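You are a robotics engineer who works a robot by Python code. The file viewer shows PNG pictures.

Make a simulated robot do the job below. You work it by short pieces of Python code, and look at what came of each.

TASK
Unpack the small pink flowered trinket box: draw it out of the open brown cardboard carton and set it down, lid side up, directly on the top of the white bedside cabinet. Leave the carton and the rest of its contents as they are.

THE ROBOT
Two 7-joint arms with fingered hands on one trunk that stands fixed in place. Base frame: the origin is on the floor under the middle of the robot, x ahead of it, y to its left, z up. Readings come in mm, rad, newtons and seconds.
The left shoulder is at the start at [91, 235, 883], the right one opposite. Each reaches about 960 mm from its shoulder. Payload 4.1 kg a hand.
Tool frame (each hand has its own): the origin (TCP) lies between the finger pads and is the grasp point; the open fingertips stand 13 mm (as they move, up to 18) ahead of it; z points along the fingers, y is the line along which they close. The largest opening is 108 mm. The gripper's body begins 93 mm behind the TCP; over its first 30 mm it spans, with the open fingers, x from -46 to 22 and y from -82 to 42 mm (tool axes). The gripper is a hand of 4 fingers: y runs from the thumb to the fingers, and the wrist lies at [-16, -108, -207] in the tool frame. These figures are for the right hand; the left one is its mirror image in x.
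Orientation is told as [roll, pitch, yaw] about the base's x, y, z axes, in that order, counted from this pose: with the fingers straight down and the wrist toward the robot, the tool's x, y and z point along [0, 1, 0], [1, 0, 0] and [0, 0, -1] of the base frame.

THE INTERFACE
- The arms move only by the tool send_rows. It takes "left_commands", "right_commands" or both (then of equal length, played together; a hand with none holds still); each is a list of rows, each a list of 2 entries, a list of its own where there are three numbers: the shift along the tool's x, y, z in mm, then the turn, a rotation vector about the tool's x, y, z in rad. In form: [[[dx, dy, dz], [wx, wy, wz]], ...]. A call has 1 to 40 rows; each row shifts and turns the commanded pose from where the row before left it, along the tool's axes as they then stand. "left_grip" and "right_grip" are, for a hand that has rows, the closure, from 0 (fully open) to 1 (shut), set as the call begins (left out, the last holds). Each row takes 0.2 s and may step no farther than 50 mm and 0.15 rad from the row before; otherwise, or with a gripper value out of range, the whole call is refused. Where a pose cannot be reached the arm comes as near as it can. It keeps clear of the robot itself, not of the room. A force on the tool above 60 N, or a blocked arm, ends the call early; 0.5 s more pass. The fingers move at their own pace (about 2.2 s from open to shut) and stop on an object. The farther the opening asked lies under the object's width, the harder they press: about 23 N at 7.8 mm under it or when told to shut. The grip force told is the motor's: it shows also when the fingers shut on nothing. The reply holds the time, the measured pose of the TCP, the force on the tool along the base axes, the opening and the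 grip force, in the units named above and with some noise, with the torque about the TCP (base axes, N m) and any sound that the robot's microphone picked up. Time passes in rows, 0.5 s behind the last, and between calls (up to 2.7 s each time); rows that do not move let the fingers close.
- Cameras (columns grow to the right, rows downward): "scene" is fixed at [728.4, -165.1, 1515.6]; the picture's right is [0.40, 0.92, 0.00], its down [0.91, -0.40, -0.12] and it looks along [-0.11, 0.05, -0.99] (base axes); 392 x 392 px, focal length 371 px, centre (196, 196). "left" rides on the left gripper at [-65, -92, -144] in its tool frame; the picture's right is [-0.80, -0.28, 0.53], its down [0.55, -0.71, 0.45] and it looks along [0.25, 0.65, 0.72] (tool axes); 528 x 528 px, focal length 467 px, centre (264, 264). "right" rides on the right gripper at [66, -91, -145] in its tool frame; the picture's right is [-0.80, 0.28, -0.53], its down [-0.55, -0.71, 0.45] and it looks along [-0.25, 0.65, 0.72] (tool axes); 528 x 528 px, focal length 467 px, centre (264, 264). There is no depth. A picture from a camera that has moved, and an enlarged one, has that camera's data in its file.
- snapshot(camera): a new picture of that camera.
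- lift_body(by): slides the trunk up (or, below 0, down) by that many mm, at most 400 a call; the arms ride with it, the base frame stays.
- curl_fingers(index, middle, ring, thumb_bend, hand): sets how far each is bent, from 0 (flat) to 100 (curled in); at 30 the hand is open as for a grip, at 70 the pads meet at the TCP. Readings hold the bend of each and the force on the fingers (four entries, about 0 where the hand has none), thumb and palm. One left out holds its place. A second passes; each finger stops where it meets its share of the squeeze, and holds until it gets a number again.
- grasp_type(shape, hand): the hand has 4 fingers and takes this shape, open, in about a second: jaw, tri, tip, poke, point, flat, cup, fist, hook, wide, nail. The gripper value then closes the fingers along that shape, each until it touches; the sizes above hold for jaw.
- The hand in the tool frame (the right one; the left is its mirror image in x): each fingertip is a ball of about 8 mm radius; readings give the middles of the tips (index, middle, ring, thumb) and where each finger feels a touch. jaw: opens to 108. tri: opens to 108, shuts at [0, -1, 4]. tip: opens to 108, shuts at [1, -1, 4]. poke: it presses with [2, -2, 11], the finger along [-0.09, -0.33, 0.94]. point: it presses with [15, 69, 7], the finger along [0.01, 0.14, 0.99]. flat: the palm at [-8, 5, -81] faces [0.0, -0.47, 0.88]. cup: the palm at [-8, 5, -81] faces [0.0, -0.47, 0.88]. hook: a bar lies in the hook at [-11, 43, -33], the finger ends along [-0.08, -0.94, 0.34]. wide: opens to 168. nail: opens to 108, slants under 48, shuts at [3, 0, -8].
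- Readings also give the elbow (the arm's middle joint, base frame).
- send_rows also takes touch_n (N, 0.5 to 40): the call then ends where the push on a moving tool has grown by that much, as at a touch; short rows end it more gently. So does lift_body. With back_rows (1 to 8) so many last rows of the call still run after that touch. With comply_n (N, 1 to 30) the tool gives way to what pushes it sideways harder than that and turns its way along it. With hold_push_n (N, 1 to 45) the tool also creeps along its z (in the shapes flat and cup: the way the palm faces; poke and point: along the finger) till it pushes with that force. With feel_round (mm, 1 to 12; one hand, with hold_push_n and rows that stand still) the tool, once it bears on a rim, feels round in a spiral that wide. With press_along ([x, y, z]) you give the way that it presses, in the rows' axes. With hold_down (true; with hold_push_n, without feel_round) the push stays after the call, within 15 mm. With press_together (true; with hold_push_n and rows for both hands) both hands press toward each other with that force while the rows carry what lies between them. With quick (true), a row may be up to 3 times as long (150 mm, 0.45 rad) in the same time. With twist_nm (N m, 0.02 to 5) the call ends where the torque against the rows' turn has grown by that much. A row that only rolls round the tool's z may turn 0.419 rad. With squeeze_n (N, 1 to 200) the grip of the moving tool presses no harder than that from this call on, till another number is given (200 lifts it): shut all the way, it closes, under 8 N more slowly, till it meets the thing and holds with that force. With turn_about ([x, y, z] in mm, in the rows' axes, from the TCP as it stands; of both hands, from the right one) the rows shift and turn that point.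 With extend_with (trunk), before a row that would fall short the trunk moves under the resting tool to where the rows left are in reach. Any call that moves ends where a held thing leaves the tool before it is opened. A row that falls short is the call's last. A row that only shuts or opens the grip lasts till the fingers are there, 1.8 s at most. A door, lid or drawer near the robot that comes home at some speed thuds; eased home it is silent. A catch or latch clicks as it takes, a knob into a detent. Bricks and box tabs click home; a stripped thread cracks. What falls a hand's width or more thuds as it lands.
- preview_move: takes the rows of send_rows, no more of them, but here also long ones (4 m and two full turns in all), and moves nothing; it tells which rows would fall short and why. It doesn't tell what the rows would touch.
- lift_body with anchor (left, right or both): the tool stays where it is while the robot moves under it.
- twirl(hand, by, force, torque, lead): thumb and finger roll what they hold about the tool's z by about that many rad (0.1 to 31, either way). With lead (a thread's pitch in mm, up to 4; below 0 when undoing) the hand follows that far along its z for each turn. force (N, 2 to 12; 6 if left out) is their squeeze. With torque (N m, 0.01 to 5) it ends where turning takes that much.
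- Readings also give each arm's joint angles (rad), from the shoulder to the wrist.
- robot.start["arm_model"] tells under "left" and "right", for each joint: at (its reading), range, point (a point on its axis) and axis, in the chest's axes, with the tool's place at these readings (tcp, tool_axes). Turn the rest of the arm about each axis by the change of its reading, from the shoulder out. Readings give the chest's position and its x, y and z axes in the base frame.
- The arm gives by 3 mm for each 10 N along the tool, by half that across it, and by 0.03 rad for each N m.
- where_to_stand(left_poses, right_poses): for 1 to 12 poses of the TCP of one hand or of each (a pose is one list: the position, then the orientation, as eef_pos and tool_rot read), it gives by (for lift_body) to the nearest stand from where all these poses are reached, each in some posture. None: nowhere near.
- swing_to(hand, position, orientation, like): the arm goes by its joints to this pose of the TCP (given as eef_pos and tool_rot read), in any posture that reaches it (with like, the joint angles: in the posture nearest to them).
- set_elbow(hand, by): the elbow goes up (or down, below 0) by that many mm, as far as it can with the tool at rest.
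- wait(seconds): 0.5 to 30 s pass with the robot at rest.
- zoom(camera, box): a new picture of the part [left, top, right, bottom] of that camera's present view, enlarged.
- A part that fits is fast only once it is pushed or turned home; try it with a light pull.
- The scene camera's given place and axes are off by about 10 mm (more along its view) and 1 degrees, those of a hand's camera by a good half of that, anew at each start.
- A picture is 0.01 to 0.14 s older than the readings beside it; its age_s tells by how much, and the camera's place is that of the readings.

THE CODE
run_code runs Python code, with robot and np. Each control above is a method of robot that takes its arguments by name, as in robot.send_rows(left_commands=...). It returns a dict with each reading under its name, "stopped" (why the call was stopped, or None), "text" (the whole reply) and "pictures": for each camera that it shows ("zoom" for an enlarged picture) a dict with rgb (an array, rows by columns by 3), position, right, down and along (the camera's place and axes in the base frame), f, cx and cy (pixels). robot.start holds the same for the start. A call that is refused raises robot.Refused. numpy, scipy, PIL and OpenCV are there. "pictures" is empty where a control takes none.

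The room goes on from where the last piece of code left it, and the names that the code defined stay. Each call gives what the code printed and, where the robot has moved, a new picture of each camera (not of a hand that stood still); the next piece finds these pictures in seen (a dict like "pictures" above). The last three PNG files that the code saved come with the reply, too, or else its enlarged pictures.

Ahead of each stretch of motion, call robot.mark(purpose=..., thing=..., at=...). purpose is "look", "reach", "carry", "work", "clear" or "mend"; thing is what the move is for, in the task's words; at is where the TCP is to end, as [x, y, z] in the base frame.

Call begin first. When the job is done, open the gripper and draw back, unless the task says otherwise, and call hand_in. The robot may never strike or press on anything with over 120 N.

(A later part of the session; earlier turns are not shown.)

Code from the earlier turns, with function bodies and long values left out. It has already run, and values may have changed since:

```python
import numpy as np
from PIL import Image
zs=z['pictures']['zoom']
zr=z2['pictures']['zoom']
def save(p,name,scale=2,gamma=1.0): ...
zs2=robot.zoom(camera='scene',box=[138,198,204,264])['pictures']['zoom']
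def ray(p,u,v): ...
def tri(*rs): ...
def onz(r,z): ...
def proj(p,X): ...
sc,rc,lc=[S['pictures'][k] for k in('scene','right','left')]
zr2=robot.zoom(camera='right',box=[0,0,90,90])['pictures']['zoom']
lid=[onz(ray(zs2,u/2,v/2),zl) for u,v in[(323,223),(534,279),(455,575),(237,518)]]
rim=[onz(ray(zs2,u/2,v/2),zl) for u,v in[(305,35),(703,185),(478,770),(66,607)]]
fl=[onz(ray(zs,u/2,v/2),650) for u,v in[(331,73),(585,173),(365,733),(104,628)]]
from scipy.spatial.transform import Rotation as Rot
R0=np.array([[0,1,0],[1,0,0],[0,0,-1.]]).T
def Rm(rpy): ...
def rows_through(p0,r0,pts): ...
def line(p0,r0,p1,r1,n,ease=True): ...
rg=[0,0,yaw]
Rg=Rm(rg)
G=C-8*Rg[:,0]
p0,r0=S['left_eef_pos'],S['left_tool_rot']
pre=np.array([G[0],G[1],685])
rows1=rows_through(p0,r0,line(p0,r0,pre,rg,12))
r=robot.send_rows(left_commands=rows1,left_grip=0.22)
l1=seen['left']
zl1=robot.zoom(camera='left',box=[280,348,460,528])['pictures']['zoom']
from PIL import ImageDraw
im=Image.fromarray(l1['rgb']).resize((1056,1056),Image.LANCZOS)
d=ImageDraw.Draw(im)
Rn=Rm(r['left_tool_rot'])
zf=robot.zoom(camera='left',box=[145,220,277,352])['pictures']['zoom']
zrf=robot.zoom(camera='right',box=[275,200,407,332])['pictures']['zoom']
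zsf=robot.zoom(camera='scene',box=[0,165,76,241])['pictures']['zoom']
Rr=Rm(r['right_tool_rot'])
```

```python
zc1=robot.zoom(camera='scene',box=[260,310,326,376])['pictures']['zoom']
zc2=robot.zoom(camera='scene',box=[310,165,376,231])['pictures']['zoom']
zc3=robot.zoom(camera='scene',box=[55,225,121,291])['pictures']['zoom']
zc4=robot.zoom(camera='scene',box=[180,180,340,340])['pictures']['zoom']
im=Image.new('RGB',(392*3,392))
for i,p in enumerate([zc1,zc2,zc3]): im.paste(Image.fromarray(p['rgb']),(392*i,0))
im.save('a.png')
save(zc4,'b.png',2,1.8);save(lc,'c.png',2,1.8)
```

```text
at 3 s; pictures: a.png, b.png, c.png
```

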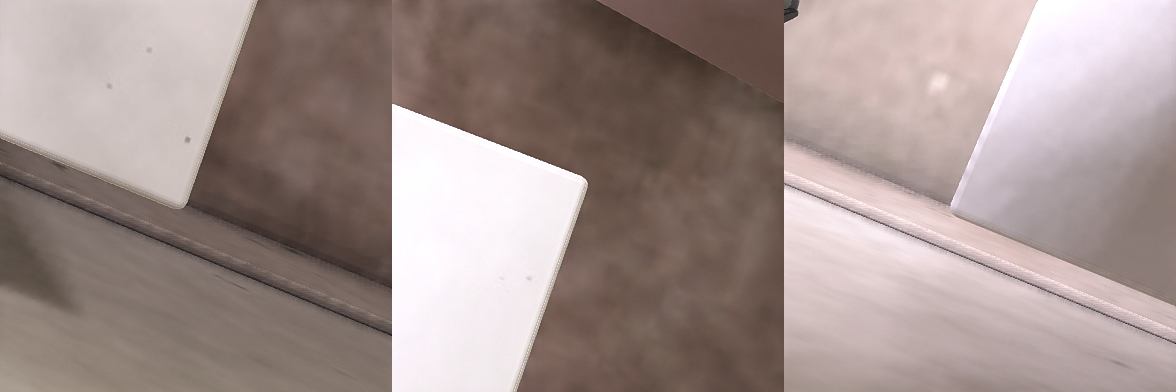

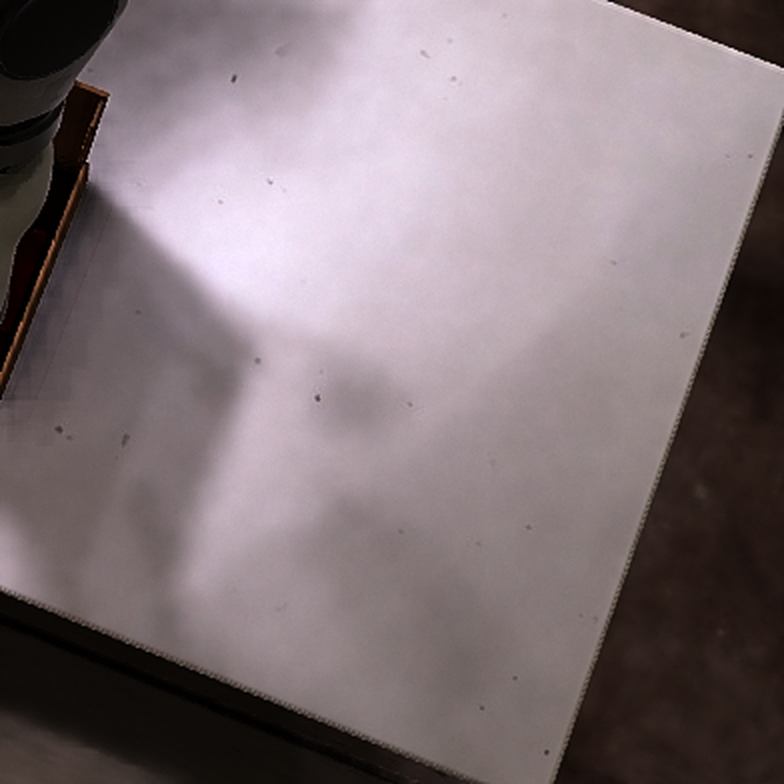

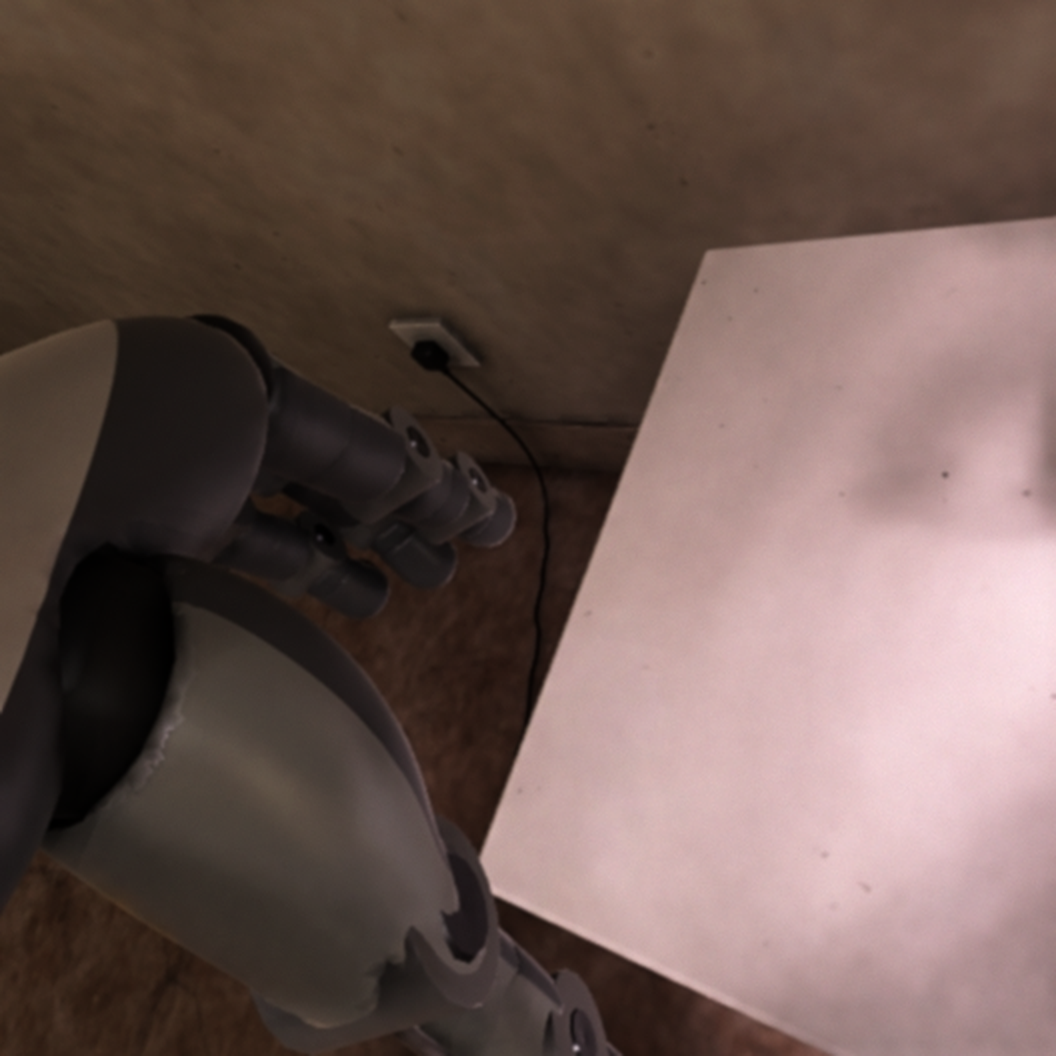

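```python
from scipy.optimize import least_squares
def corr(p,c):
    B=np.array([p['right'],p['down'],p['along']],float).T
    q=dict(p);q['position']=np.array(p['position'])+B@c[:3]
    B=B@Rot.from_rotvec(c[3:]).as_matrix()
    q['right'],q['down'],q['along']=B.T
    return q
# obs: (cam, pic, u, v, scale, sigma in shown px)
P={}
def add(n,g,*o): P[n]=(g,o)
s2=lambda u,v,s=3:('s',zs2,u,v,2,s)
L1=lambda u,v,s=5:('l',zl1,u,v,2,s)
R2=lambda u,v,s=8:('r',zr2,u,v,2,s)
add('NR','lid',s2(323,223),L1(808,805,8));add('NL','lid',s2(534,279),L1(342,1043,8))
add('FL','lid',s2(455,575),L1(92,362,8),R2(265,50));add('FR','lid',s2(238,517),L1(478,134,8),R2(512,615))
for i,(a,b,c) in enumerate([((354,509),(307,324),(244,305)),((326,502),(358,290),(282,382)),((386,459),(324,455),(10,235)),((327,453),(427,373),(117,399)),((291,415),(541,377),(65,516))]):
    add('d%d'%i,'lid',s2(*a),L1(*b),R2(*c))
for i,(a,b) in enumerate([((411,286),(540,831)),((366,302),(592,718)),((449,441),(248,585)),((365,355),(507,613)),((425,370),(384,679)),((406,443),(317,512)),((346,427),(434,448))]):
    add('e%d'%i,'lid',s2(*a),L1(*b))
add('rimFR',None,s2(57,610,8),('l',l1,768,598,2,4),('r',zr,300,260,1,4))
add('flapFR',None,('s',zs,104,628,2,3),('l',l1,647,424,2,3),('r',zr,497,93,1,3))
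add('stain','cab',('s',zs,171,466,2,2),('l',l1,933,725,2,2),('r',rc,109,371,2,2))
for i,(a,b) in enumerate([((317,398),(945,475)),((258,360),(1026,493)),((410,404),(842,494)),((546,752),(704,282)),((453,78),(825,855)),((424,54),(866,887)),((750,156),(520,791)),((684,335),(587,613)),((528,527),(721,426))]):
    add('c%d'%i,'cab',('s',zc4,*a,2,1.5),('l',lc,*b,2,2))
add('cFR','cab',('s',zc3,950-784,212,1,4),('r',rc,437,620,2,6))
K=[]
for t,(u,v) in zip(r['left_fingertips'],[(835,455),(585,625),(308,738)]): K.append((np.array(r['left_eef_pos'])+Rn@np.array(t),('l',zf,u,v,2,16)))
for t,(u,v),(a,b) in zip(r['right_fingertips'],[(200,415),(447,585),(730,712)],[(558,618),(478,655),(None,None)]):
    X=np.array(r['right_eef_pos'])+Rr@np.array(t);K.append((X,('r',zrf,u,v,2,16)))
    if a: K.append((X,('s',zsf,a,b,2,9)))
names=list(P)
def fit(P,K):
    names=list(P)
    X0=np.array([tri(*[ray(o[1],o[2]/o[4],o[3]/o[4]) for o in P[n][1]])[0] for n in names])
    def res(x):
        c={'s':x[:6],'l':x[6:12],'r':x[12:18]};zc,zl_=x[18:20];X=x[20:].reshape(-1,3);e=[]
        e+=list(c['s']/[8,8,14,.015,.015,.015]);
        for k in 'lr': e+=list(c[k]/[6,6,7,.011,.011,.011])
        def ob(Xi,o): return list((proj(corr(o[1],c[o[0]]),Xi)*o[4]-[o[2],o[3]])/o[5])
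        for n,Xi in zip(names,X):
            for o in P[n][1]: e+=ob(Xi,o)
            if P[n][0]=='cab': e.append((Xi[2]-zc)/0.7)
            if P[n][0]=='lid': e.append((Xi[2]-zl_)/1.0)
        for Xi,o in K: e+=ob(Xi,o)
        return np.array(e)
    sol=least_squares(res,np.r_[np.zeros(18),480,590,X0.ravel()],x_scale='jac')
    return sol,names
sol,names=fit(P,K);x=sol.x
cov=np.linalg.inv(sol.jac.T@sol.jac);sd=np.sqrt(np.diag(cov))
print('cost',2*sol.cost,len(sol.fun)-len(x),np.abs(sol.fun).max())
cal={'s':x[:6],'l':x[6:12],'r':x[12:18]}
print({k:np.round(v,3) for k,v in cal.items()},x[18:20],sd[18:20])
XP=dict(zip(names,x[20:].reshape(-1,3)))
for i,n in enumerate(names[:4]+['rimFR','flapFR']): print(n,XP[n].round(1),sd[20+3*names.index(n):23+3*names.index(n)].round(1))
lid2=np.array([XP[n] for n in('NR','NL','FL','FR')]);C2=lid2.mean(0)
d=(lid2[3]-lid2[0])+(lid2[2]-lid2[1]);print(C2,np.degrees(np.arctan2(d[1],d[0])),[np.linalg.norm(lid2[i]-lid2[(i+1)%4]) for i in range(4)])
zl1c=corr(zl1,cal['l'])
for n,(u,v) in dict(top=(808,805),seam=(838,820),bottom=(958,875)).items():
    o,dd=ray(zl1c,u/2,v/2);t=(XP['NR'][:2]-o[:2])@dd[:2]/(dd[:2]@dd[:2]);print(n,o+t*dd)
rim2=np.array([onz(ray(corr(zs2,cal['s']),u/2,v/2),XP['rimFR'][2]) for u,v in[(305,35),(703,185),(478,770),(66,607)]])
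print('rim in tool',((rim2-np.array(r['left_eef_pos']))@Rg).round(1))
print('lid in tool',((lid2-np.array(r['left_eef_pos']))@Rg).round(1))
```

```text
cost 20.088116757726787 90 1.3340291184694388
{'s': array([-1.060e-01, -1.089e+00,  6.610e-01,  7.000e-03,  1.000e-03,
       -1.000e-03]), 'l': array([-3.360e-01, -8.004e+00, -2.727e+00,  0.000e+00,  2.000e-03,
        8.000e-03]), 'r': array([-6.323e+00, -7.003e+00,  7.717e+00, -1.000e-03, -8.000e-03,
       -6.000e-03])} [498.71071989 592.35764121] [3.30524256 2.18392392]
NR [ 640.2 -209.5  592.5] [1.5 0.8 2.4]
NL [ 668.3 -174.   592.1] [1.7 0.9 2.4]
FL [ 718.1 -213.5  591.4] [1.8 0.9 2.3]
FR [ 689.2 -249.   592.6] [1.7 0.8 2.2]
rimFR [ 692.6 -291.9  594.5] [1.9 1.  2.5]
flapFR [ 715.4 -312.2  651. ] [1.7 0.8 1.8]
[ 678.9567409  -211.52439707  592.16881777] -38.65792256179857 [np.float64(45.28044048554287), np.float64(63.50182614417869), np.float64(45.8440341839002), np.float64(62.87613834724496)]
top [ 640.25192207 -209.6897868   593.09257683]
seam [ 640.20744634 -209.40131072  584.65130109]
bottom [ 640.04864901 -208.47593456  546.07058627]
rim in tool [[-30.  -75.9  90.8]
 [ 59.  -67.5  90.8]
 [ 46.   61.1  90.8]
 [-45.1  51.5  90.8]]
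lid in tool [[-15.7 -38.7  92.8]
 [ 29.6 -38.9  93.2]
 [ 29.9  24.6  93.9]
 [-15.9  24.2  92.7]]
at 3 s; pictures: none, as the robot has not moved
```

```python
pe=np.array(r['left_eef_pos'])
def on_tool_x(p,u,v,xv):
    o,d=ray(corr(p,cal['l']),u,v);o=Rn.T@(o-pe);d=Rn.T@d
    return (o+d*(xv-o[0])/d[0]).round(1)
for xv in(-16,-18,-20):
    print(xv,'tip',on_tool_x(zf,835/2,455/2,-9.1),'DIP',on_tool_x(zf,772/2,198/2,xv),'DIP outer',on_tool_x(zf,700/2,82/2,xv),'PIP',on_tool_x(l1,409/2,423/2,xv),on_tool_x(l1,385/2,390/2,xv))
for xv in(-1,-3,-5): print('thumb IP',on_tool_x(zl1,62/2,970/2,xv),'MP',on_tool_x(l1,458/2,955/2,xv-3))
# right hand, triangulated pins
pr=np.array(r['right_eef_pos'])
for n,a,b in[('idx DIP',(237,255),(553,570)),('idx PIP',(498,82),(494,520)),('ring DIP',(876,478),(307,660))]:
    X,e=tri(ray(corr(zrf,cal['r']),a[0]/2,a[1]/2),ray(corr(zsf,cal['s']),b[0]/2,b[1]/2));print(n,(Rr.T@(X-pr)).round(1),e)
print('rim far-left from left cam',(Rg.T@(onz(ray(corr(l1,cal['l']),508/2,731/2),594.5)-pe)).round(1),(Rg.T@(onz(ray(corr(l1,cal['l']),768/2,600/2),594.5)-pe)).round(1))
zt=robot.zoom(camera='left',box=[170,380,318,528])['pictures']['zoom'];save(zt,'a.png',2,0.8)
zu=robot.zoom(camera='left',box=[190,190,410,410])['pictures']['zoom'];save(zu,'b.png',2,0.8)
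```

```text
-16 tip [-9.1 47.8  2.6] DIP [-16.   54.6 -10. ] DIP outer [-16.   61.3 -13.9] PIP [-16.   56.8 -35.1] [-16.   62.5 -40.9]
-18 tip [-9.1 47.8  2.6] DIP [-18.   49.3 -15.2] DIP outer [-18.   55.8 -18.9] PIP [-18.   51.5 -39.3] [-18.   57.  -44.9]
-20 tip [-9.1 47.8  2.6] DIP [-20.   44.1 -20.3] DIP outer [-20.   50.3 -23.9] PIP [-20.   46.1 -43.5] [-20.   51.4 -48.9]
thumb IP [ -1.  -51.5 -12.4] MP [ -4.  -46.  -44.8]
thumb IP [ -3.  -52.5 -16.3] MP [ -6.  -47.2 -48. ]
thumb IP [ -5.  -53.6 -20.3] MP [ -8.  -48.5 -51.1]
idx DIP [ 16.9  54.6 -13.3] [0.4, 0.4]
idx PIP [ 18.4  45.7 -39.1] [0.6, 0.6]
ring DIP [-23.8  56.7 -26.9] [7.6, 7.6]
rim far-left from left cam [44.4 63.  90.8] [-46.9  53.2  90.8]
at 3 s; pictures: a.png, b.png
```

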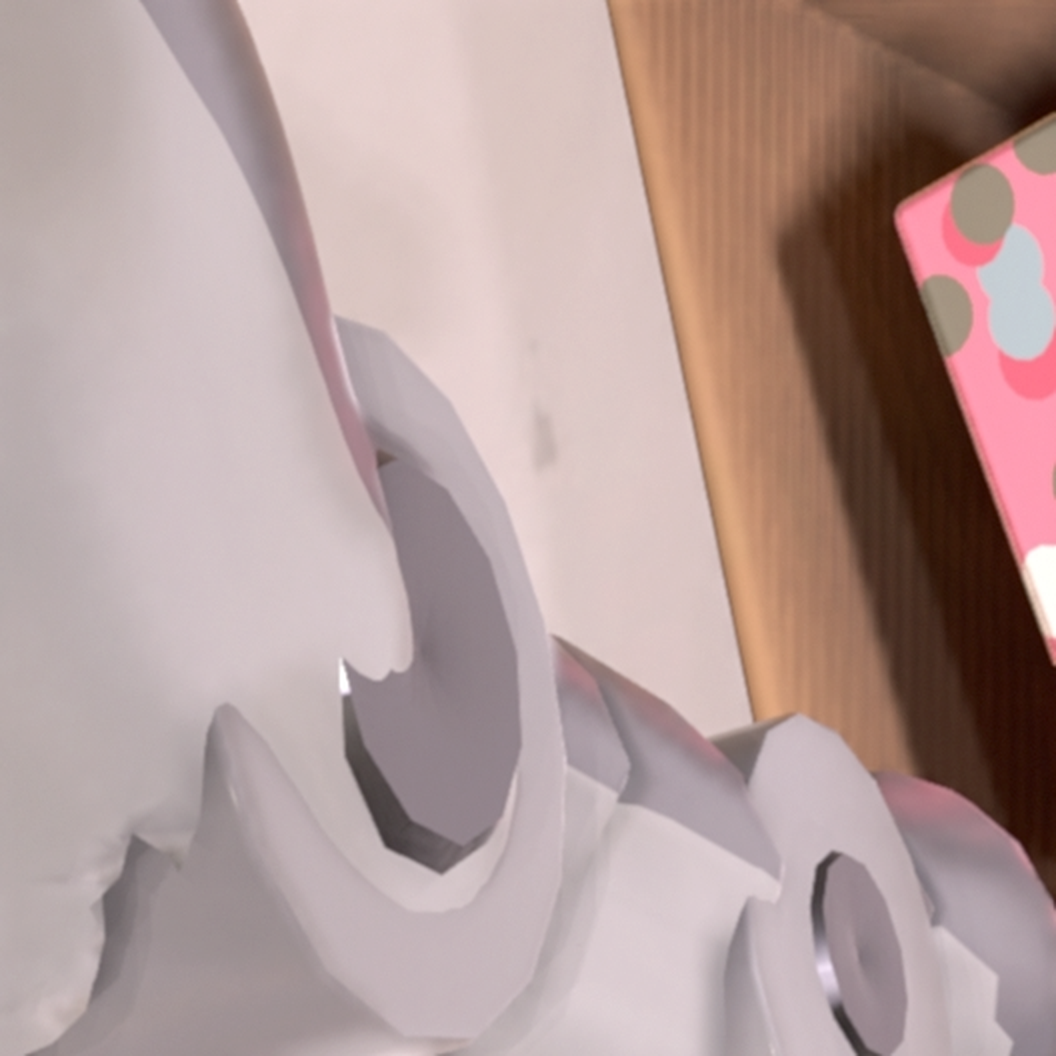

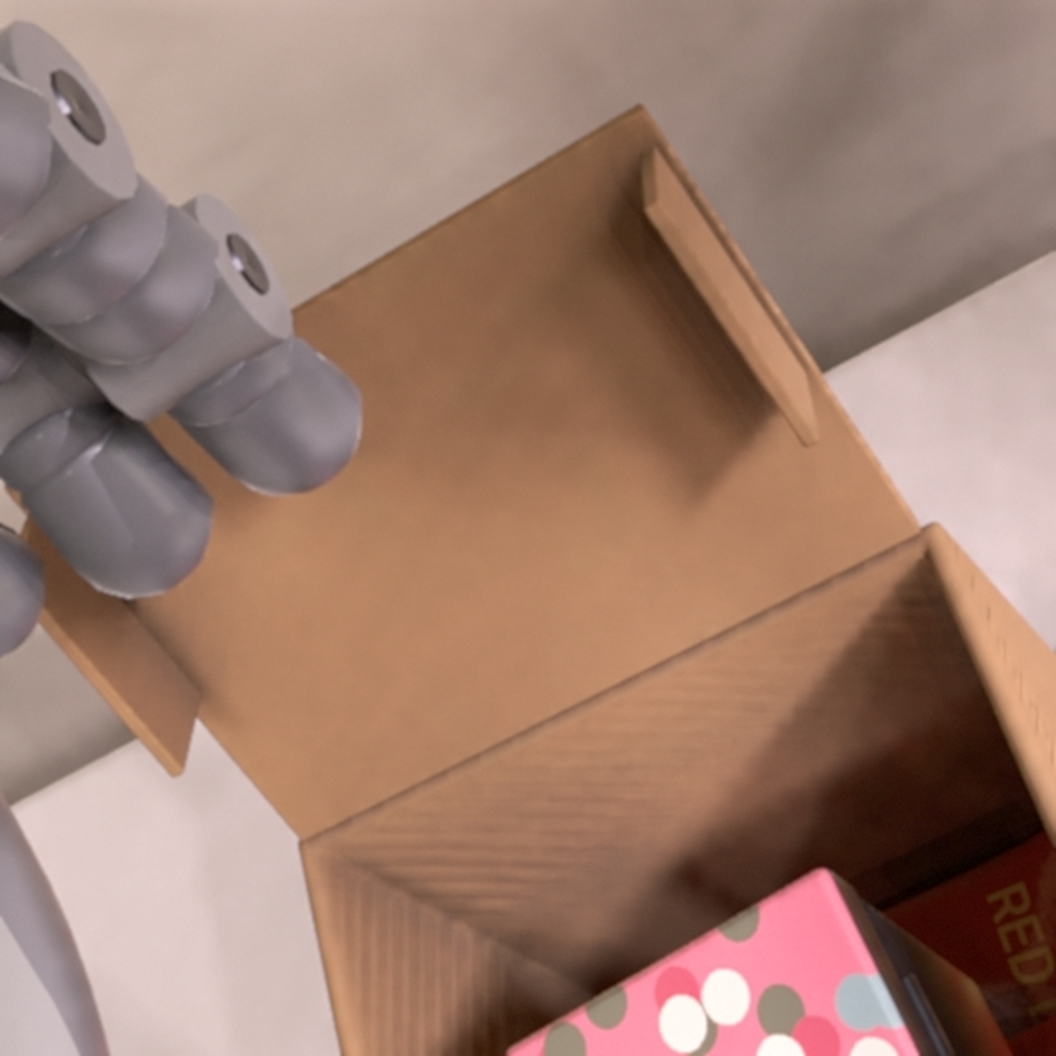

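```python
zsh=robot.zoom(camera='scene',box=[130,218,196,284])['pictures']['zoom']
zc=corr(zsh,cal['s'])
im=Image.fromarray(zsh['rgb']).resize((1176,1176),Image.LANCZOS);d=ImageDraw.Draw(im)
for zz,col in[(-15,'lime'),(-42,'cyan')]:
    for yy in(50,60,70):
        a=proj(zc,pe+Rn@np.array([-25,yy,zz]))*3;b=proj(zc,pe+Rn@np.array([45,yy,zz]))*3
        d.line([*a,*b],fill=col,width=1);d.text(tuple(b),f'{yy}',fill=col)
im.save('a.png')
```

```text
at 3 s; pictures: a.png
```

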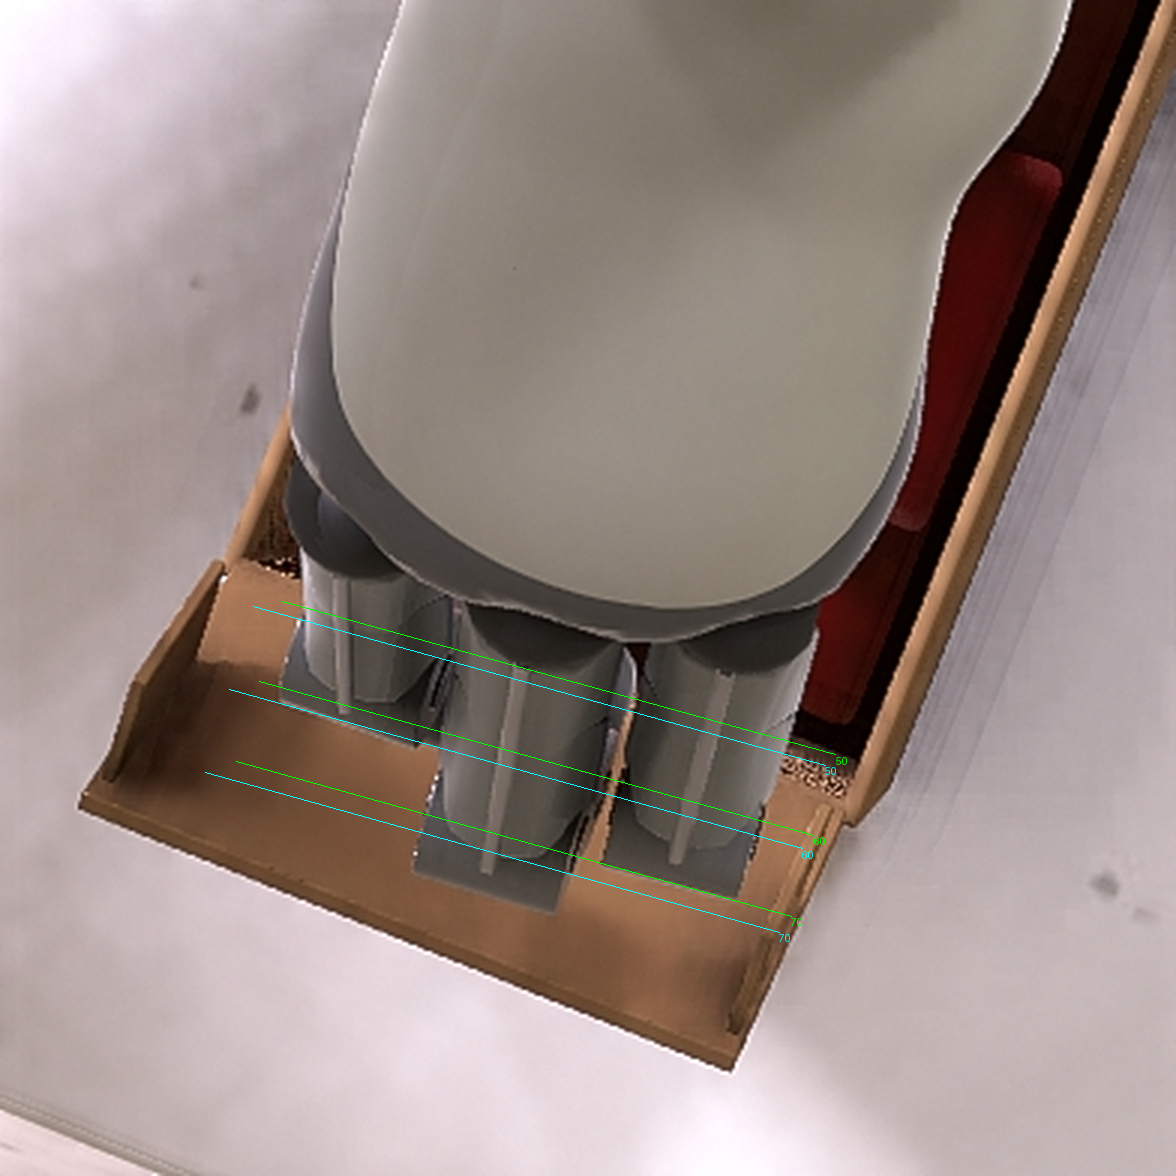

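```python
T=lambda X:(Rg.T@(np.array(X)-pe)).round(1)
zuc=corr(zu,cal['l'])
X,e=tri(ray(zuc,180/2,772/2),ray(zc,818/3,808/3));print('left tab low tip',X,T(X),e)
X,e=tri(ray(zuc,812/2,442/2),ray(zc,218/3,563/3));print('right tab low tip',X,T(X),e)
X,e=tri(ray(zuc,648/2,207/2),ray(zc,138/3,685/3));print('right tab up tip',X,T(X),e)
for n,(u,v),zz in[('tab inner low',(810,815),612),('tab inner mid',(765,920),640),('tab inner top',(728,1022),648),('flap corner',(733,1070),651),('ring PIP a',(742,897),724),('ring PIP b',(765,810),724),('ring prox',(815,640),745),('mid PIP',(485,890),724)]:
    print(n,T(onz(ray(zc,u/3,v/3),zz)))
print(T(XP['flapFR']))
```

```text
left tab low tip [ 754.6 -226.8  626.1] [42.4 61.4 59.2] [0.4, 0.4]
right tab low tip [ 693.3 -287.9  625.9] [-43.6  51.7  59.4] [0.1, 0.1]
right tab up tip [ 704.8 -298.9  655.7] [-45.   67.6  29.6] [0.3, 0.3]
tab inner low [40.8 63.8 73.3]
tab inner mid [39.8 76.4 45.3]
tab inner top [38.9 89.4 37.3]
flap corner [41.3 94.8 34.3]
ring PIP a [ 39.7  67.3 -38.7]
ring PIP b [ 39.5  56.9 -38.7]
ring prox [ 40.8  35.3 -59.7]
mid PIP [ 10.3  74.6 -38.7]
[-48.7  84.2  34.3]
at 3 s; pictures: none, as the robot has not moved
```

```python
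def rpy_of(R): return Rot.from_matrix(R@R0.T).as_euler('xyz')
Rg2=Rm([0,0,np.radians(-39.3)])@Rot.from_rotvec([0,0.045,0]).as_matrix()
rg2=rpy_of(Rg2)
G2=C2-8.0*Rg[:,0]-0.3*Rg[:,1];G2[2]=576
print(G2,T(G2),rg2)
mid=np.array([G2[0],G2[1],611])
pts=line(r['left_eef_pos'],r['left_tool_rot'],mid,rg2,6)
robot.mark(purpose='reach',thing='small pink flowered trinket box',at=[float(v) for v in G2])
r2=robot.send_rows(left_commands=rows_through(r['left_eef_pos'],r['left_tool_rot'],pts),left_grip=0.29)
print(r2['text'])
```

```text
[ 673.72067052 -217.58026753  576.        ] [ -1.   -7.5 109.3] [ 0.045      0.        -0.6859144]
time: 5.3
left_eef_pos: [673.3, -215.9, 613.7]
left_tool_rot: [0.042, 0.005, -0.682]
left_contact_force: [0.6, 1.4, 0.1]
left_torque: [-0.03, 0.02, 0.0]
left_gripper_width: 77.1
left_grip_force: 0.1
left_shape: jaw
left_bend: [42.0, 42.0, 42.0, 41.0]
left_finger forces: [0.0, 0.1, 0.1, 0.0, 0.0, 0.0]
left_fingertips: [[-8.7, 46.7, 3.4], [9.8, 45.1, 3.8], [26.4, 46.0, -0.2], [4.6, -45.6, 2.9]]
left_joint angles: [1.342, 0.147, -1.203, 1.361, 0.806, -1.171, 0.822]
left_elbow: [457.0, 168.9, 788.9]
right_eef_pos: [508.3, -443.5, 702.0]
right_tool_rot: [0.003, 0.002, 0.003]
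right_contact_force: [-0.4, 0.6, -0.5]
right_torque: [0.02, -0.02, 0.05]
right_gripper_width: 107.4
right_grip_force: 0.1
right_shape: jaw
right_bend: [30.0, 30.0, 30.0, 30.0]
right_finger forces: [0.0, 0.0, 0.0, 0.1, 0.1, 0.0]
right_fingertips: [[8.7, 60.9, 4.1], [-9.6, 62.6, 4.3], [-27.6, 62.2, -0.1], [-6.9, -61.2, 2.1]]
right_joint angles: [0.581, 1.897, -0.67, 1.993, -1.62, 0.775, -2.616]
right_elbow: [109.9, -602.8, 992.2]
left joints allow a turn about the tool's z of: [1.222, -1.396]
trunk travel left (down, up): [-375.0, 565.0]
chest position: [3.8, -2.5, 868.8]
chest axes: [[1.0, 0.0, -0.0037], [0.0, 1.0, 0.0025], [0.0037, -0.0025, 1.0]]
at 5 s; pictures: scene, left
```

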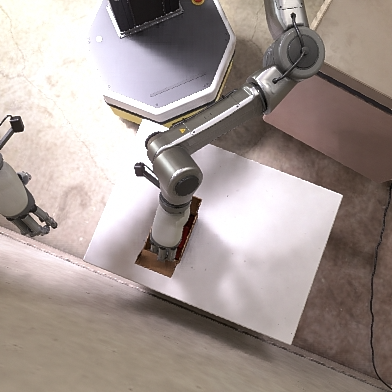

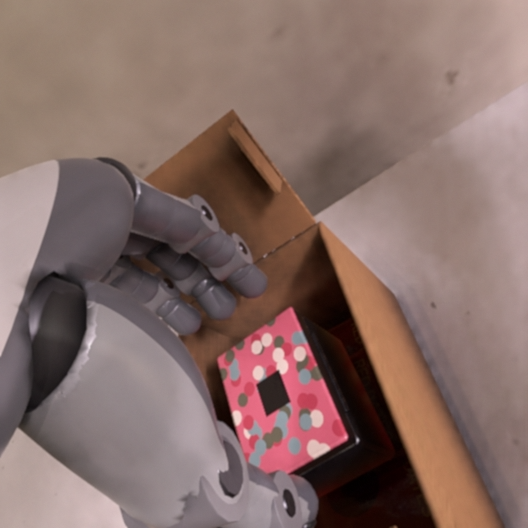

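```python
zz=robot.zoom(camera='left',box=[200,290,400,490]);zl2=zz['pictures']['zoom']
print(zz['text']);print(zl2['position'],seen['left']['position'])
c=corr(zl2,cal['l'])
a=(zl2['rgb']/255.)**0.6*255
im=Image.fromarray(a.astype(np.uint8)).resize((1056,1056),Image.LANCZOS);d=ImageDraw.Draw(im)
for n in names:
    if P[n][0]=='lid':
        u,v=proj(c,XP[n])*2;d.ellipse([u-3,v-3,u+3,v+3],fill='lime')
im.save('a.png')
zsh2=robot.zoom(camera='scene',box=[130,218,196,284])['pictures']['zoom'];save(zsh2,'b.png',2,0.8)
```

```text
2.64 times; it has an f, cx and cy of its own
[ 559.1 -213.   753. ] [ 559.1 -213.   753. ]
at 5 s; pictures: a.png, b.png
```

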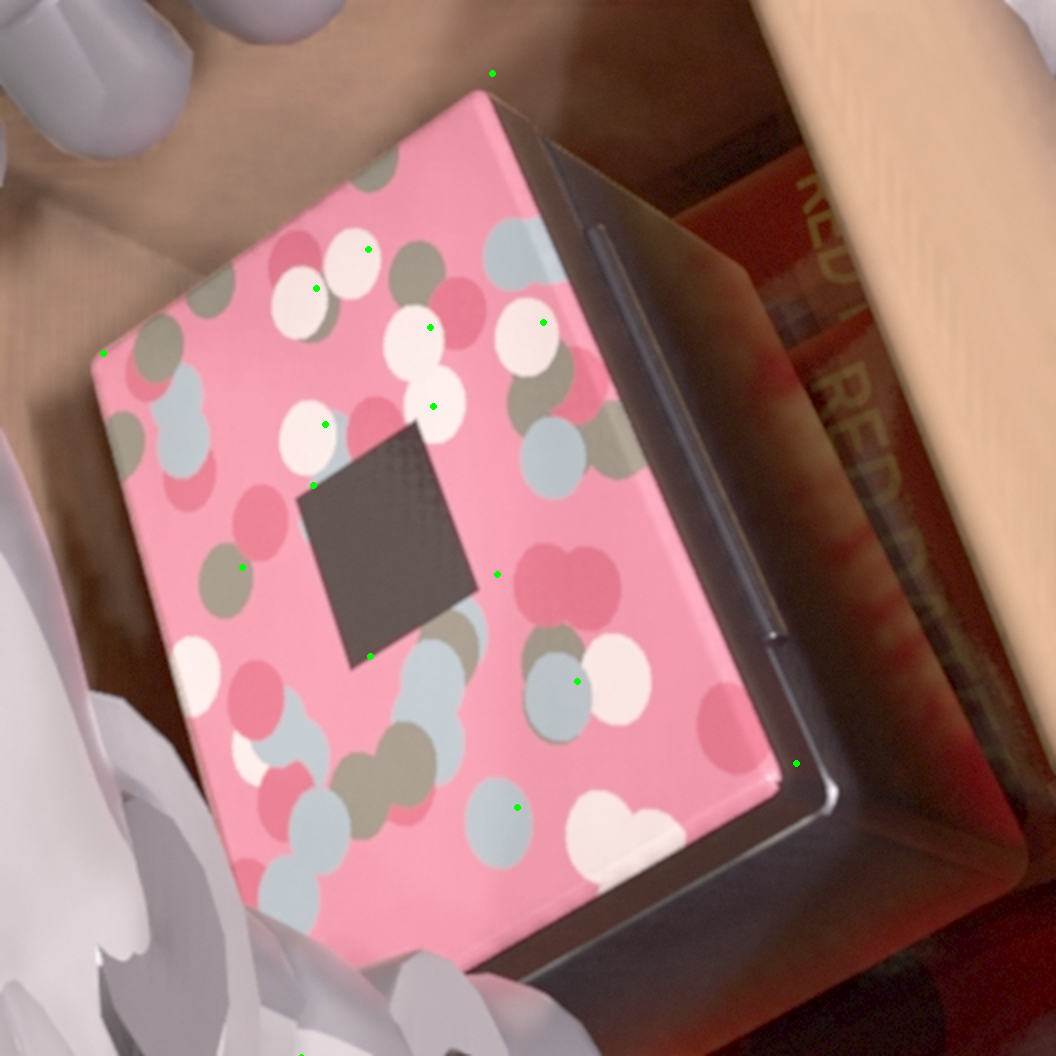

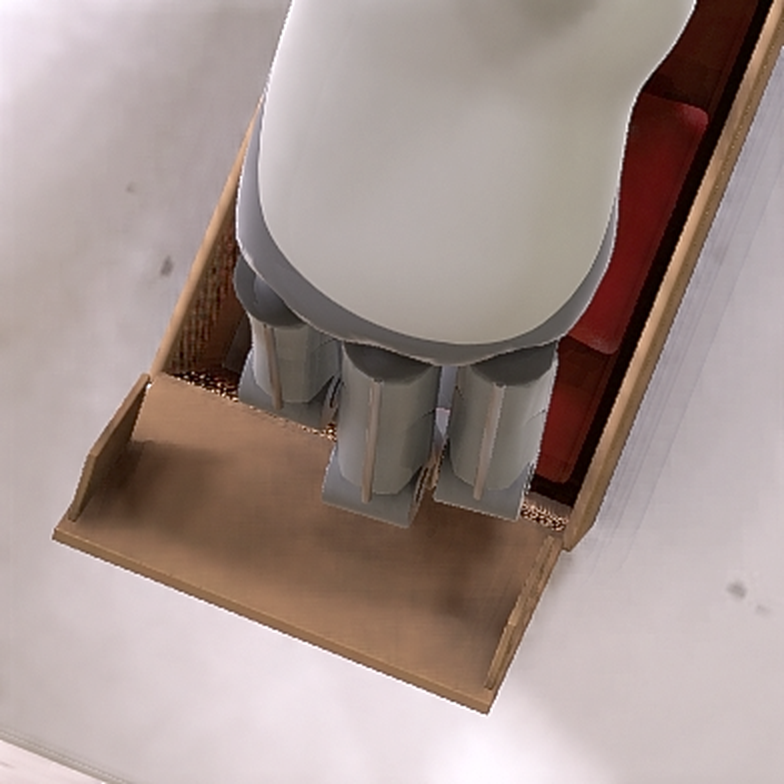

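```python
P2=dict(P)
for n,(u,v) in dict(NR=(778,780),FL=(92,362),FR=(481,88),d0=(300,303),d1=(352,263),d2=(308,438),d3=(414,342),d4=(527,337),e0=(498,823),e1=(558,696),e2=(225,580),e3=(479,589),e4=(351,670),e5=(296,498),e6=(416,421)).items():
    P2[n]=(P[n][0],P[n][1]+(('l',zl2,u,v,2,10),))
l2=seen['left']
P2['stain']=(P['stain'][0],P['stain'][1]+(('l',l2,433,305,1,1.5),))
P2['flapFR']=(None,P['flapFR'][1]+(('l',l2,233,109,1,2),))
sol2,_=fit(P2,K);x=sol2.x
cal2={'s':x[:6],'l':x[6:12],'r':x[12:18]};XP2=dict(zip(names,x[20:].reshape(-1,3)))
lid3=np.array([XP2[n] for n in('NR','NL','FL','FR')])
print(2*sol2.cost,x[18:20],lid3.mean(0),cal2['l'].round(3))
print(((lid3-np.array(r2['left_eef_pos']))@Rm(r2['left_tool_rot'])).round(1))
print(((lid3-G2)@Rg2).round(1))
```

```text
38.37863975907642 [500.00194001 595.48050713] [ 676.76054888 -209.96737182  595.23361538] [ 2.3490e+00 -1.0186e+01 -6.1960e+00 -9.0000e-03 -8.0000e-03  1.6000e-02]
[[-16.9 -32.2  17.5]
 [ 28.3 -32.8  19.8]
 [ 29.2  30.6  20.2]
 [-16.5  30.6  17.4]]
[[-14.3 -33.6 -20.3]
 [ 30.8 -34.4 -17.9]
 [ 32.   29.  -17.2]
 [-13.7  29.1 -20.1]]
at 5 s; pictures: none, as the robot has not moved
```

```python
pc=np.array(r2['left_eef_pos']);rc_=r2['left_tool_rot']
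tgt=pc+np.array([0,0,-35.0])-1.0*Rg[:,1]
pts=line(pc,rc_,tgt,rc_,7,ease=False)
robot.mark(purpose='reach',thing='small pink flowered trinket box',at=[float(v) for v in tgt])
r3=robot.send_rows(left_commands=rows_through(pc,rc_,pts),touch_n=3.5)
print(r3['text'])
```

```text
time: 7.1
left_eef_pos: [672.0, -217.0, 576.6]
left_tool_rot: [0.044, 0.003, -0.681]
left_contact_force: [-1.4, 0.5, 0.7]
left_torque: [-0.05, -0.03, 0.01]
left_gripper_width: 76.6
left_grip_force: 0.1
left_shape: jaw
left_bend: [42.0, 42.0, 42.0, 41.0]
left_finger forces: [0.0, 1.0, 0.1, 0.0, 0.0, 0.1]
left_fingertips: [[-8.7, 46.7, 3.4], [10.2, 44.7, 3.6], [26.4, 46.0, -0.2], [4.6, -45.6, 2.9]]
left_touch: [-, [9.0, 67.8, -18.0], -, -]
left_joint angles: [1.293, 0.126, -1.23, 1.326, 0.757, -1.127, 0.822]
left_elbow: [452.4, 170.6, 769.3]
right_eef_pos: [508.3, -443.5, 702.0]
right_tool_rot: [0.003, 0.002, 0.003]
right_contact_force: [0.0, -0.1, 0.7]
right_torque: [-0.02, -0.01, 0.0]
right_gripper_width: 107.4
right_grip_force: 0.1
right_shape: jaw
right_bend: [30.0, 30.0, 30.0, 30.0]
right_finger forces: [0.1, 0.0, 0.0, 0.0, 0.1, 0.1]
right_fingertips: [[8.7, 60.9, 4.1], [-9.6, 62.6, 4.3], [-27.6, 62.2, -0.1], [-6.9, -61.2, 2.1]]
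right_joint angles: [0.581, 1.897, -0.67, 1.993, -1.62, 0.775, -2.616]
right_elbow: [109.9, -602.8, 992.2]
left joints allow a turn about the tool's z of: [1.047, -1.222]
trunk travel left (down, up): [-375.0, 565.0]
chest position: [3.7, -2.5, 868.8]
chest axes: [[1.0, 0.0, -0.0036], [0.0, 1.0, 0.0025], [0.0036, -0.0025, 1.0]]
at 7 s; pictures: scene, left
```

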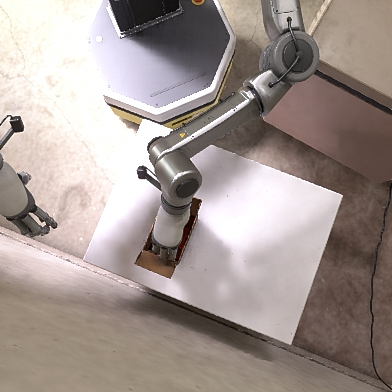

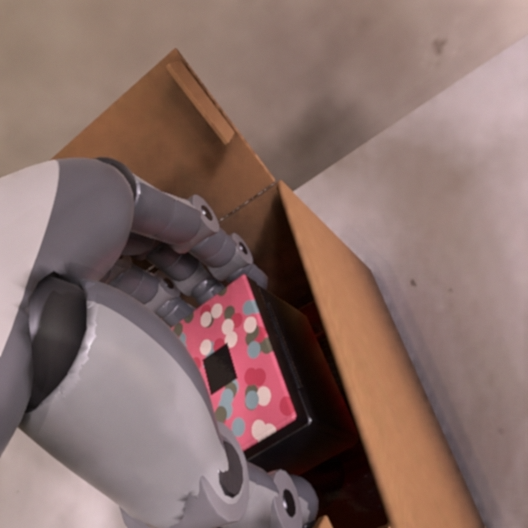

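```python
robot.mark(purpose='reach',thing='small pink flowered trinket box',at=[float(v) for v in r3['left_eef_pos']])
r4=robot.send_rows(left_commands=[[[0,0,0],[0,0,0]]],left_grip=1.0,squeeze_n=12)
print(r4['text'])
zl3=robot.zoom(camera='left',box=[140,250,400,510])['pictures']['zoom'];save(zl3,'a.png',2,0.6)
zsh3=robot.zoom(camera='scene',box=[130,218,196,284])['pictures']['zoom'];save(zsh3,'b.png',2,0.8)
```

```text
time: 8.6
left_eef_pos: [672.0, -217.0, 576.4]
left_tool_rot: [0.043, 0.007, -0.682]
left_contact_force: [-0.3, 0.2, 0.3]
left_mean force: [-0.24, 0.05, 0.19]
left_torque: [0.0, 0.02, 0.0]
left_gripper_width: 57.9
left_grip_force: 11.8
left_shape: jaw
left_bend: [49.0, 49.0, 49.0, 49.0]
left_finger forces: [6.4, 3.6, 1.3, 0.0, 11.2, 0.1]
left_fingertips: [[-8.5, 35.8, 3.6], [9.2, 36.1, 4.2], [27.3, 37.1, 0.2], [4.1, -38.6, 3.3]]
left_touch: [[-8.3, 30.9, 3.7], [8.9, 30.6, 4.0], [26.4, 30.5, 0.7], [4.0, -33.2, 2.7]]
left_joint angles: [1.293, 0.126, -1.23, 1.326, 0.761, -1.127, 0.822]
left_elbow: [453.8, 169.0, 771.4]
right_eef_pos: [508.4, -443.5, 702.0]
right_tool_rot: [0.003, 0.002, 0.003]
right_contact_force: [-0.2, 0.2, 0.7]
right_mean force: [0.06, -0.04, 0.13]
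right_torque: [-0.01, 0.0, 0.01]
right_gripper_width: 107.4
right_grip_force: 0.0
right_shape: jaw
right_bend: [30.0, 30.0, 30.0, 30.0]
right_finger forces: [0.1, 0.0, 0.0, 0.0, 0.0, 0.0]
right_fingertips: [[8.7, 60.9, 4.1], [-9.6, 62.6, 4.3], [-27.6, 62.2, -0.1], [-6.9, -61.2, 2.1]]
right_joint angles: [0.581, 1.897, -0.67, 1.993, -1.62, 0.775, -2.616]
right_elbow: [109.9, -602.8, 992.2]
left joints allow a turn about the tool's z of: [1.047, -1.222]
trunk travel left (down, up): [-375.0, 565.0]
chest position: [3.8, -2.6, 868.8]
chest axes: [[1.0, 0.0, -0.0037], [0.0, 1.0, 0.0026], [0.0037, -0.0026, 1.0]]
at 9 s; pictures: scene, left, a.png, b.png
```

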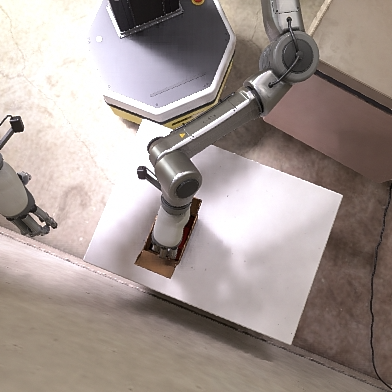

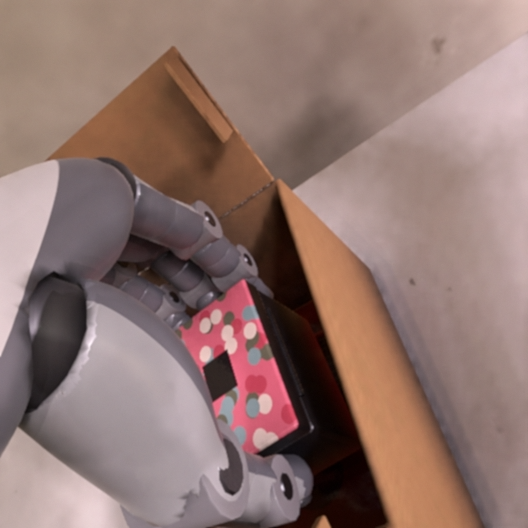

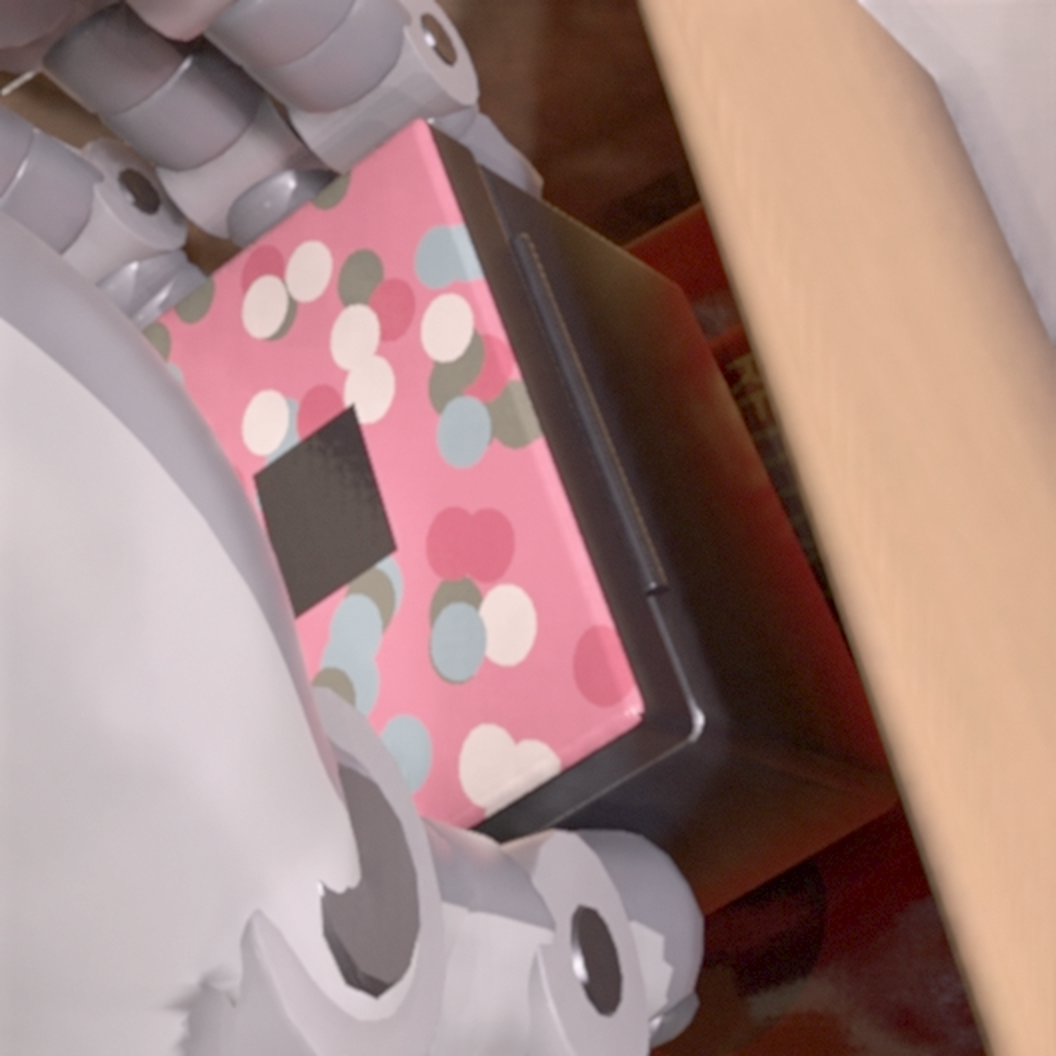

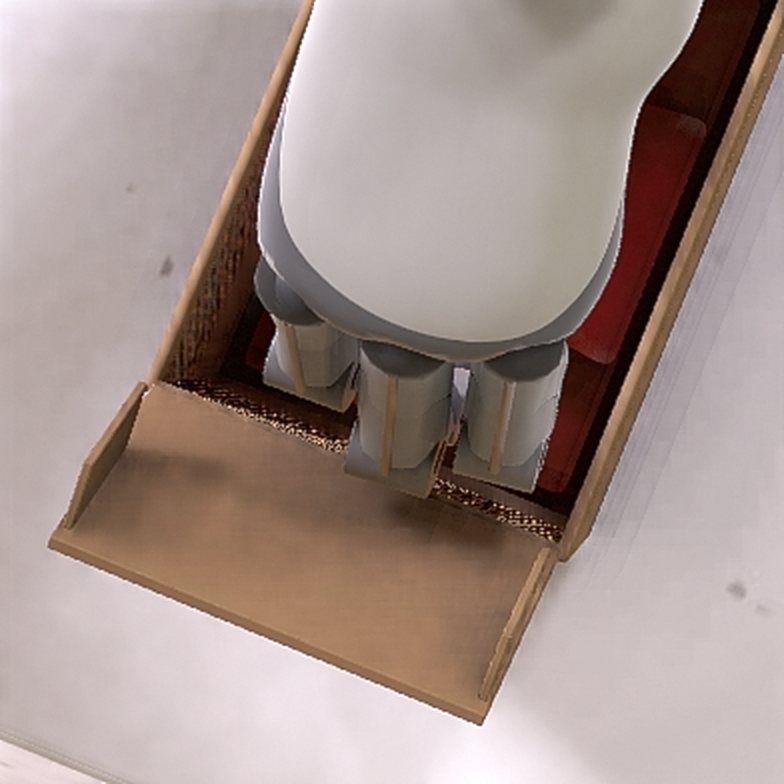

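```python
A=np.array(r4['left_eef_pos']);ra=r4['left_tool_rot']
Bxy=np.array([776,-59.]);D=np.r_[Bxy-A[:2],0]
prof=[(0,581),(0,593),(0,612),(0,635),(0.005,658),(0.05,677),(0.17,688),(0.34,690),(0.53,683),(0.71,667),(0.86,643),(0.96,614),(1,586),(1,564),(1,551),(1,546)]
pts=[(np.r_[(A+s*D)[:2],z],ra) for s,z in prof]
rows=rows_through(A,ra,pts)
print(robot.preview_move(left_commands=rows)['text'])
robot.mark(purpose='carry',thing='small pink flowered trinket box',at=[776,-59,529])
r5=robot.send_rows(left_commands=rows)
print(r5['text'])
zl4=robot.zoom(camera='left',box=[140,250,400,510])['pictures']['zoom'];save(zl4,'a.png',2,0.6)
zs5=robot.zoom(camera='scene',box=[120,175,230,285])['pictures']['zoom'];save(zs5,'b.png',2,0.7)
```

```text
every row is in reach
left fingertips at the last pose, as now bent (base frame): [[801.0, -87.0, 542.0], [812.0, -74.0, 543.0], [824.0, -61.0, 548.0], [751.0, -30.0, 544.0]]
time: 12.3
left_eef_pos: [778.5, -58.8, 546.0]
left_tool_rot: [0.05, 0.005, -0.684]
left_contact_force: [-0.2, -0.5, -1.0]
left_torque: [-0.04, 0.03, -0.03]
left_gripper_width: 57.6
left_grip_force: 12.4
left_shape: jaw
left_bend: [49.0, 49.0, 49.0, 49.0]
left_finger forces: [6.2, 3.7, 1.3, 0.1, 11.3, 0.0]
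left_fingertips: [[-8.6, 35.0, 4.3], [9.8, 36.2, 3.8], [26.7, 35.8, -0.3], [4.1, -38.6, 3.3]]
left_touch: [[-8.3, 30.2, 3.8], [9.2, 30.0, 3.9], [27.7, 29.9, -0.1], [3.8, -32.5, 2.8]]
left_joint angles: [1.211, 0.34, -1.157, 1.216, 0.911, -0.956, 0.468]
left_elbow: [453.1, 258.6, 758.3]
right_eef_pos: [508.4, -443.5, 702.0]
right_tool_rot: [0.003, 0.002, 0.003]
right_contact_force: [0.3, 0.1, -0.4]
right_torque: [0.02, 0.03, 0.03]
right_gripper_width: 107.4
right_grip_force: 0.1
right_shape: jaw
right_bend: [30.0, 30.0, 30.0, 30.0]
right_finger forces: [0.1, 0.0, 0.0, 0.1, 0.0, 0.0]
right_fingertips: [[8.7, 60.9, 4.1], [-9.6, 62.6, 4.3], [-27.6, 62.2, -0.1], [-6.9, -61.2, 2.1]]
right_joint angles: [0.579, 1.899, -0.672, 1.993, -1.616, 0.773, -2.62]
right_elbow: [108.8, -601.9, 993.0]
left joints allow a turn about the tool's z of: [0.698, -1.571]
trunk travel left (down, up): [-375.0, 565.0]
chest position: [5.0, -1.9, 868.5]
chest axes: [[1.0, 0.0, -0.004], [0.0, 1.0, 0.002], [0.004, -0.002, 1.0]]
at 12 s; pictures: scene, left, a.png, b.png
```

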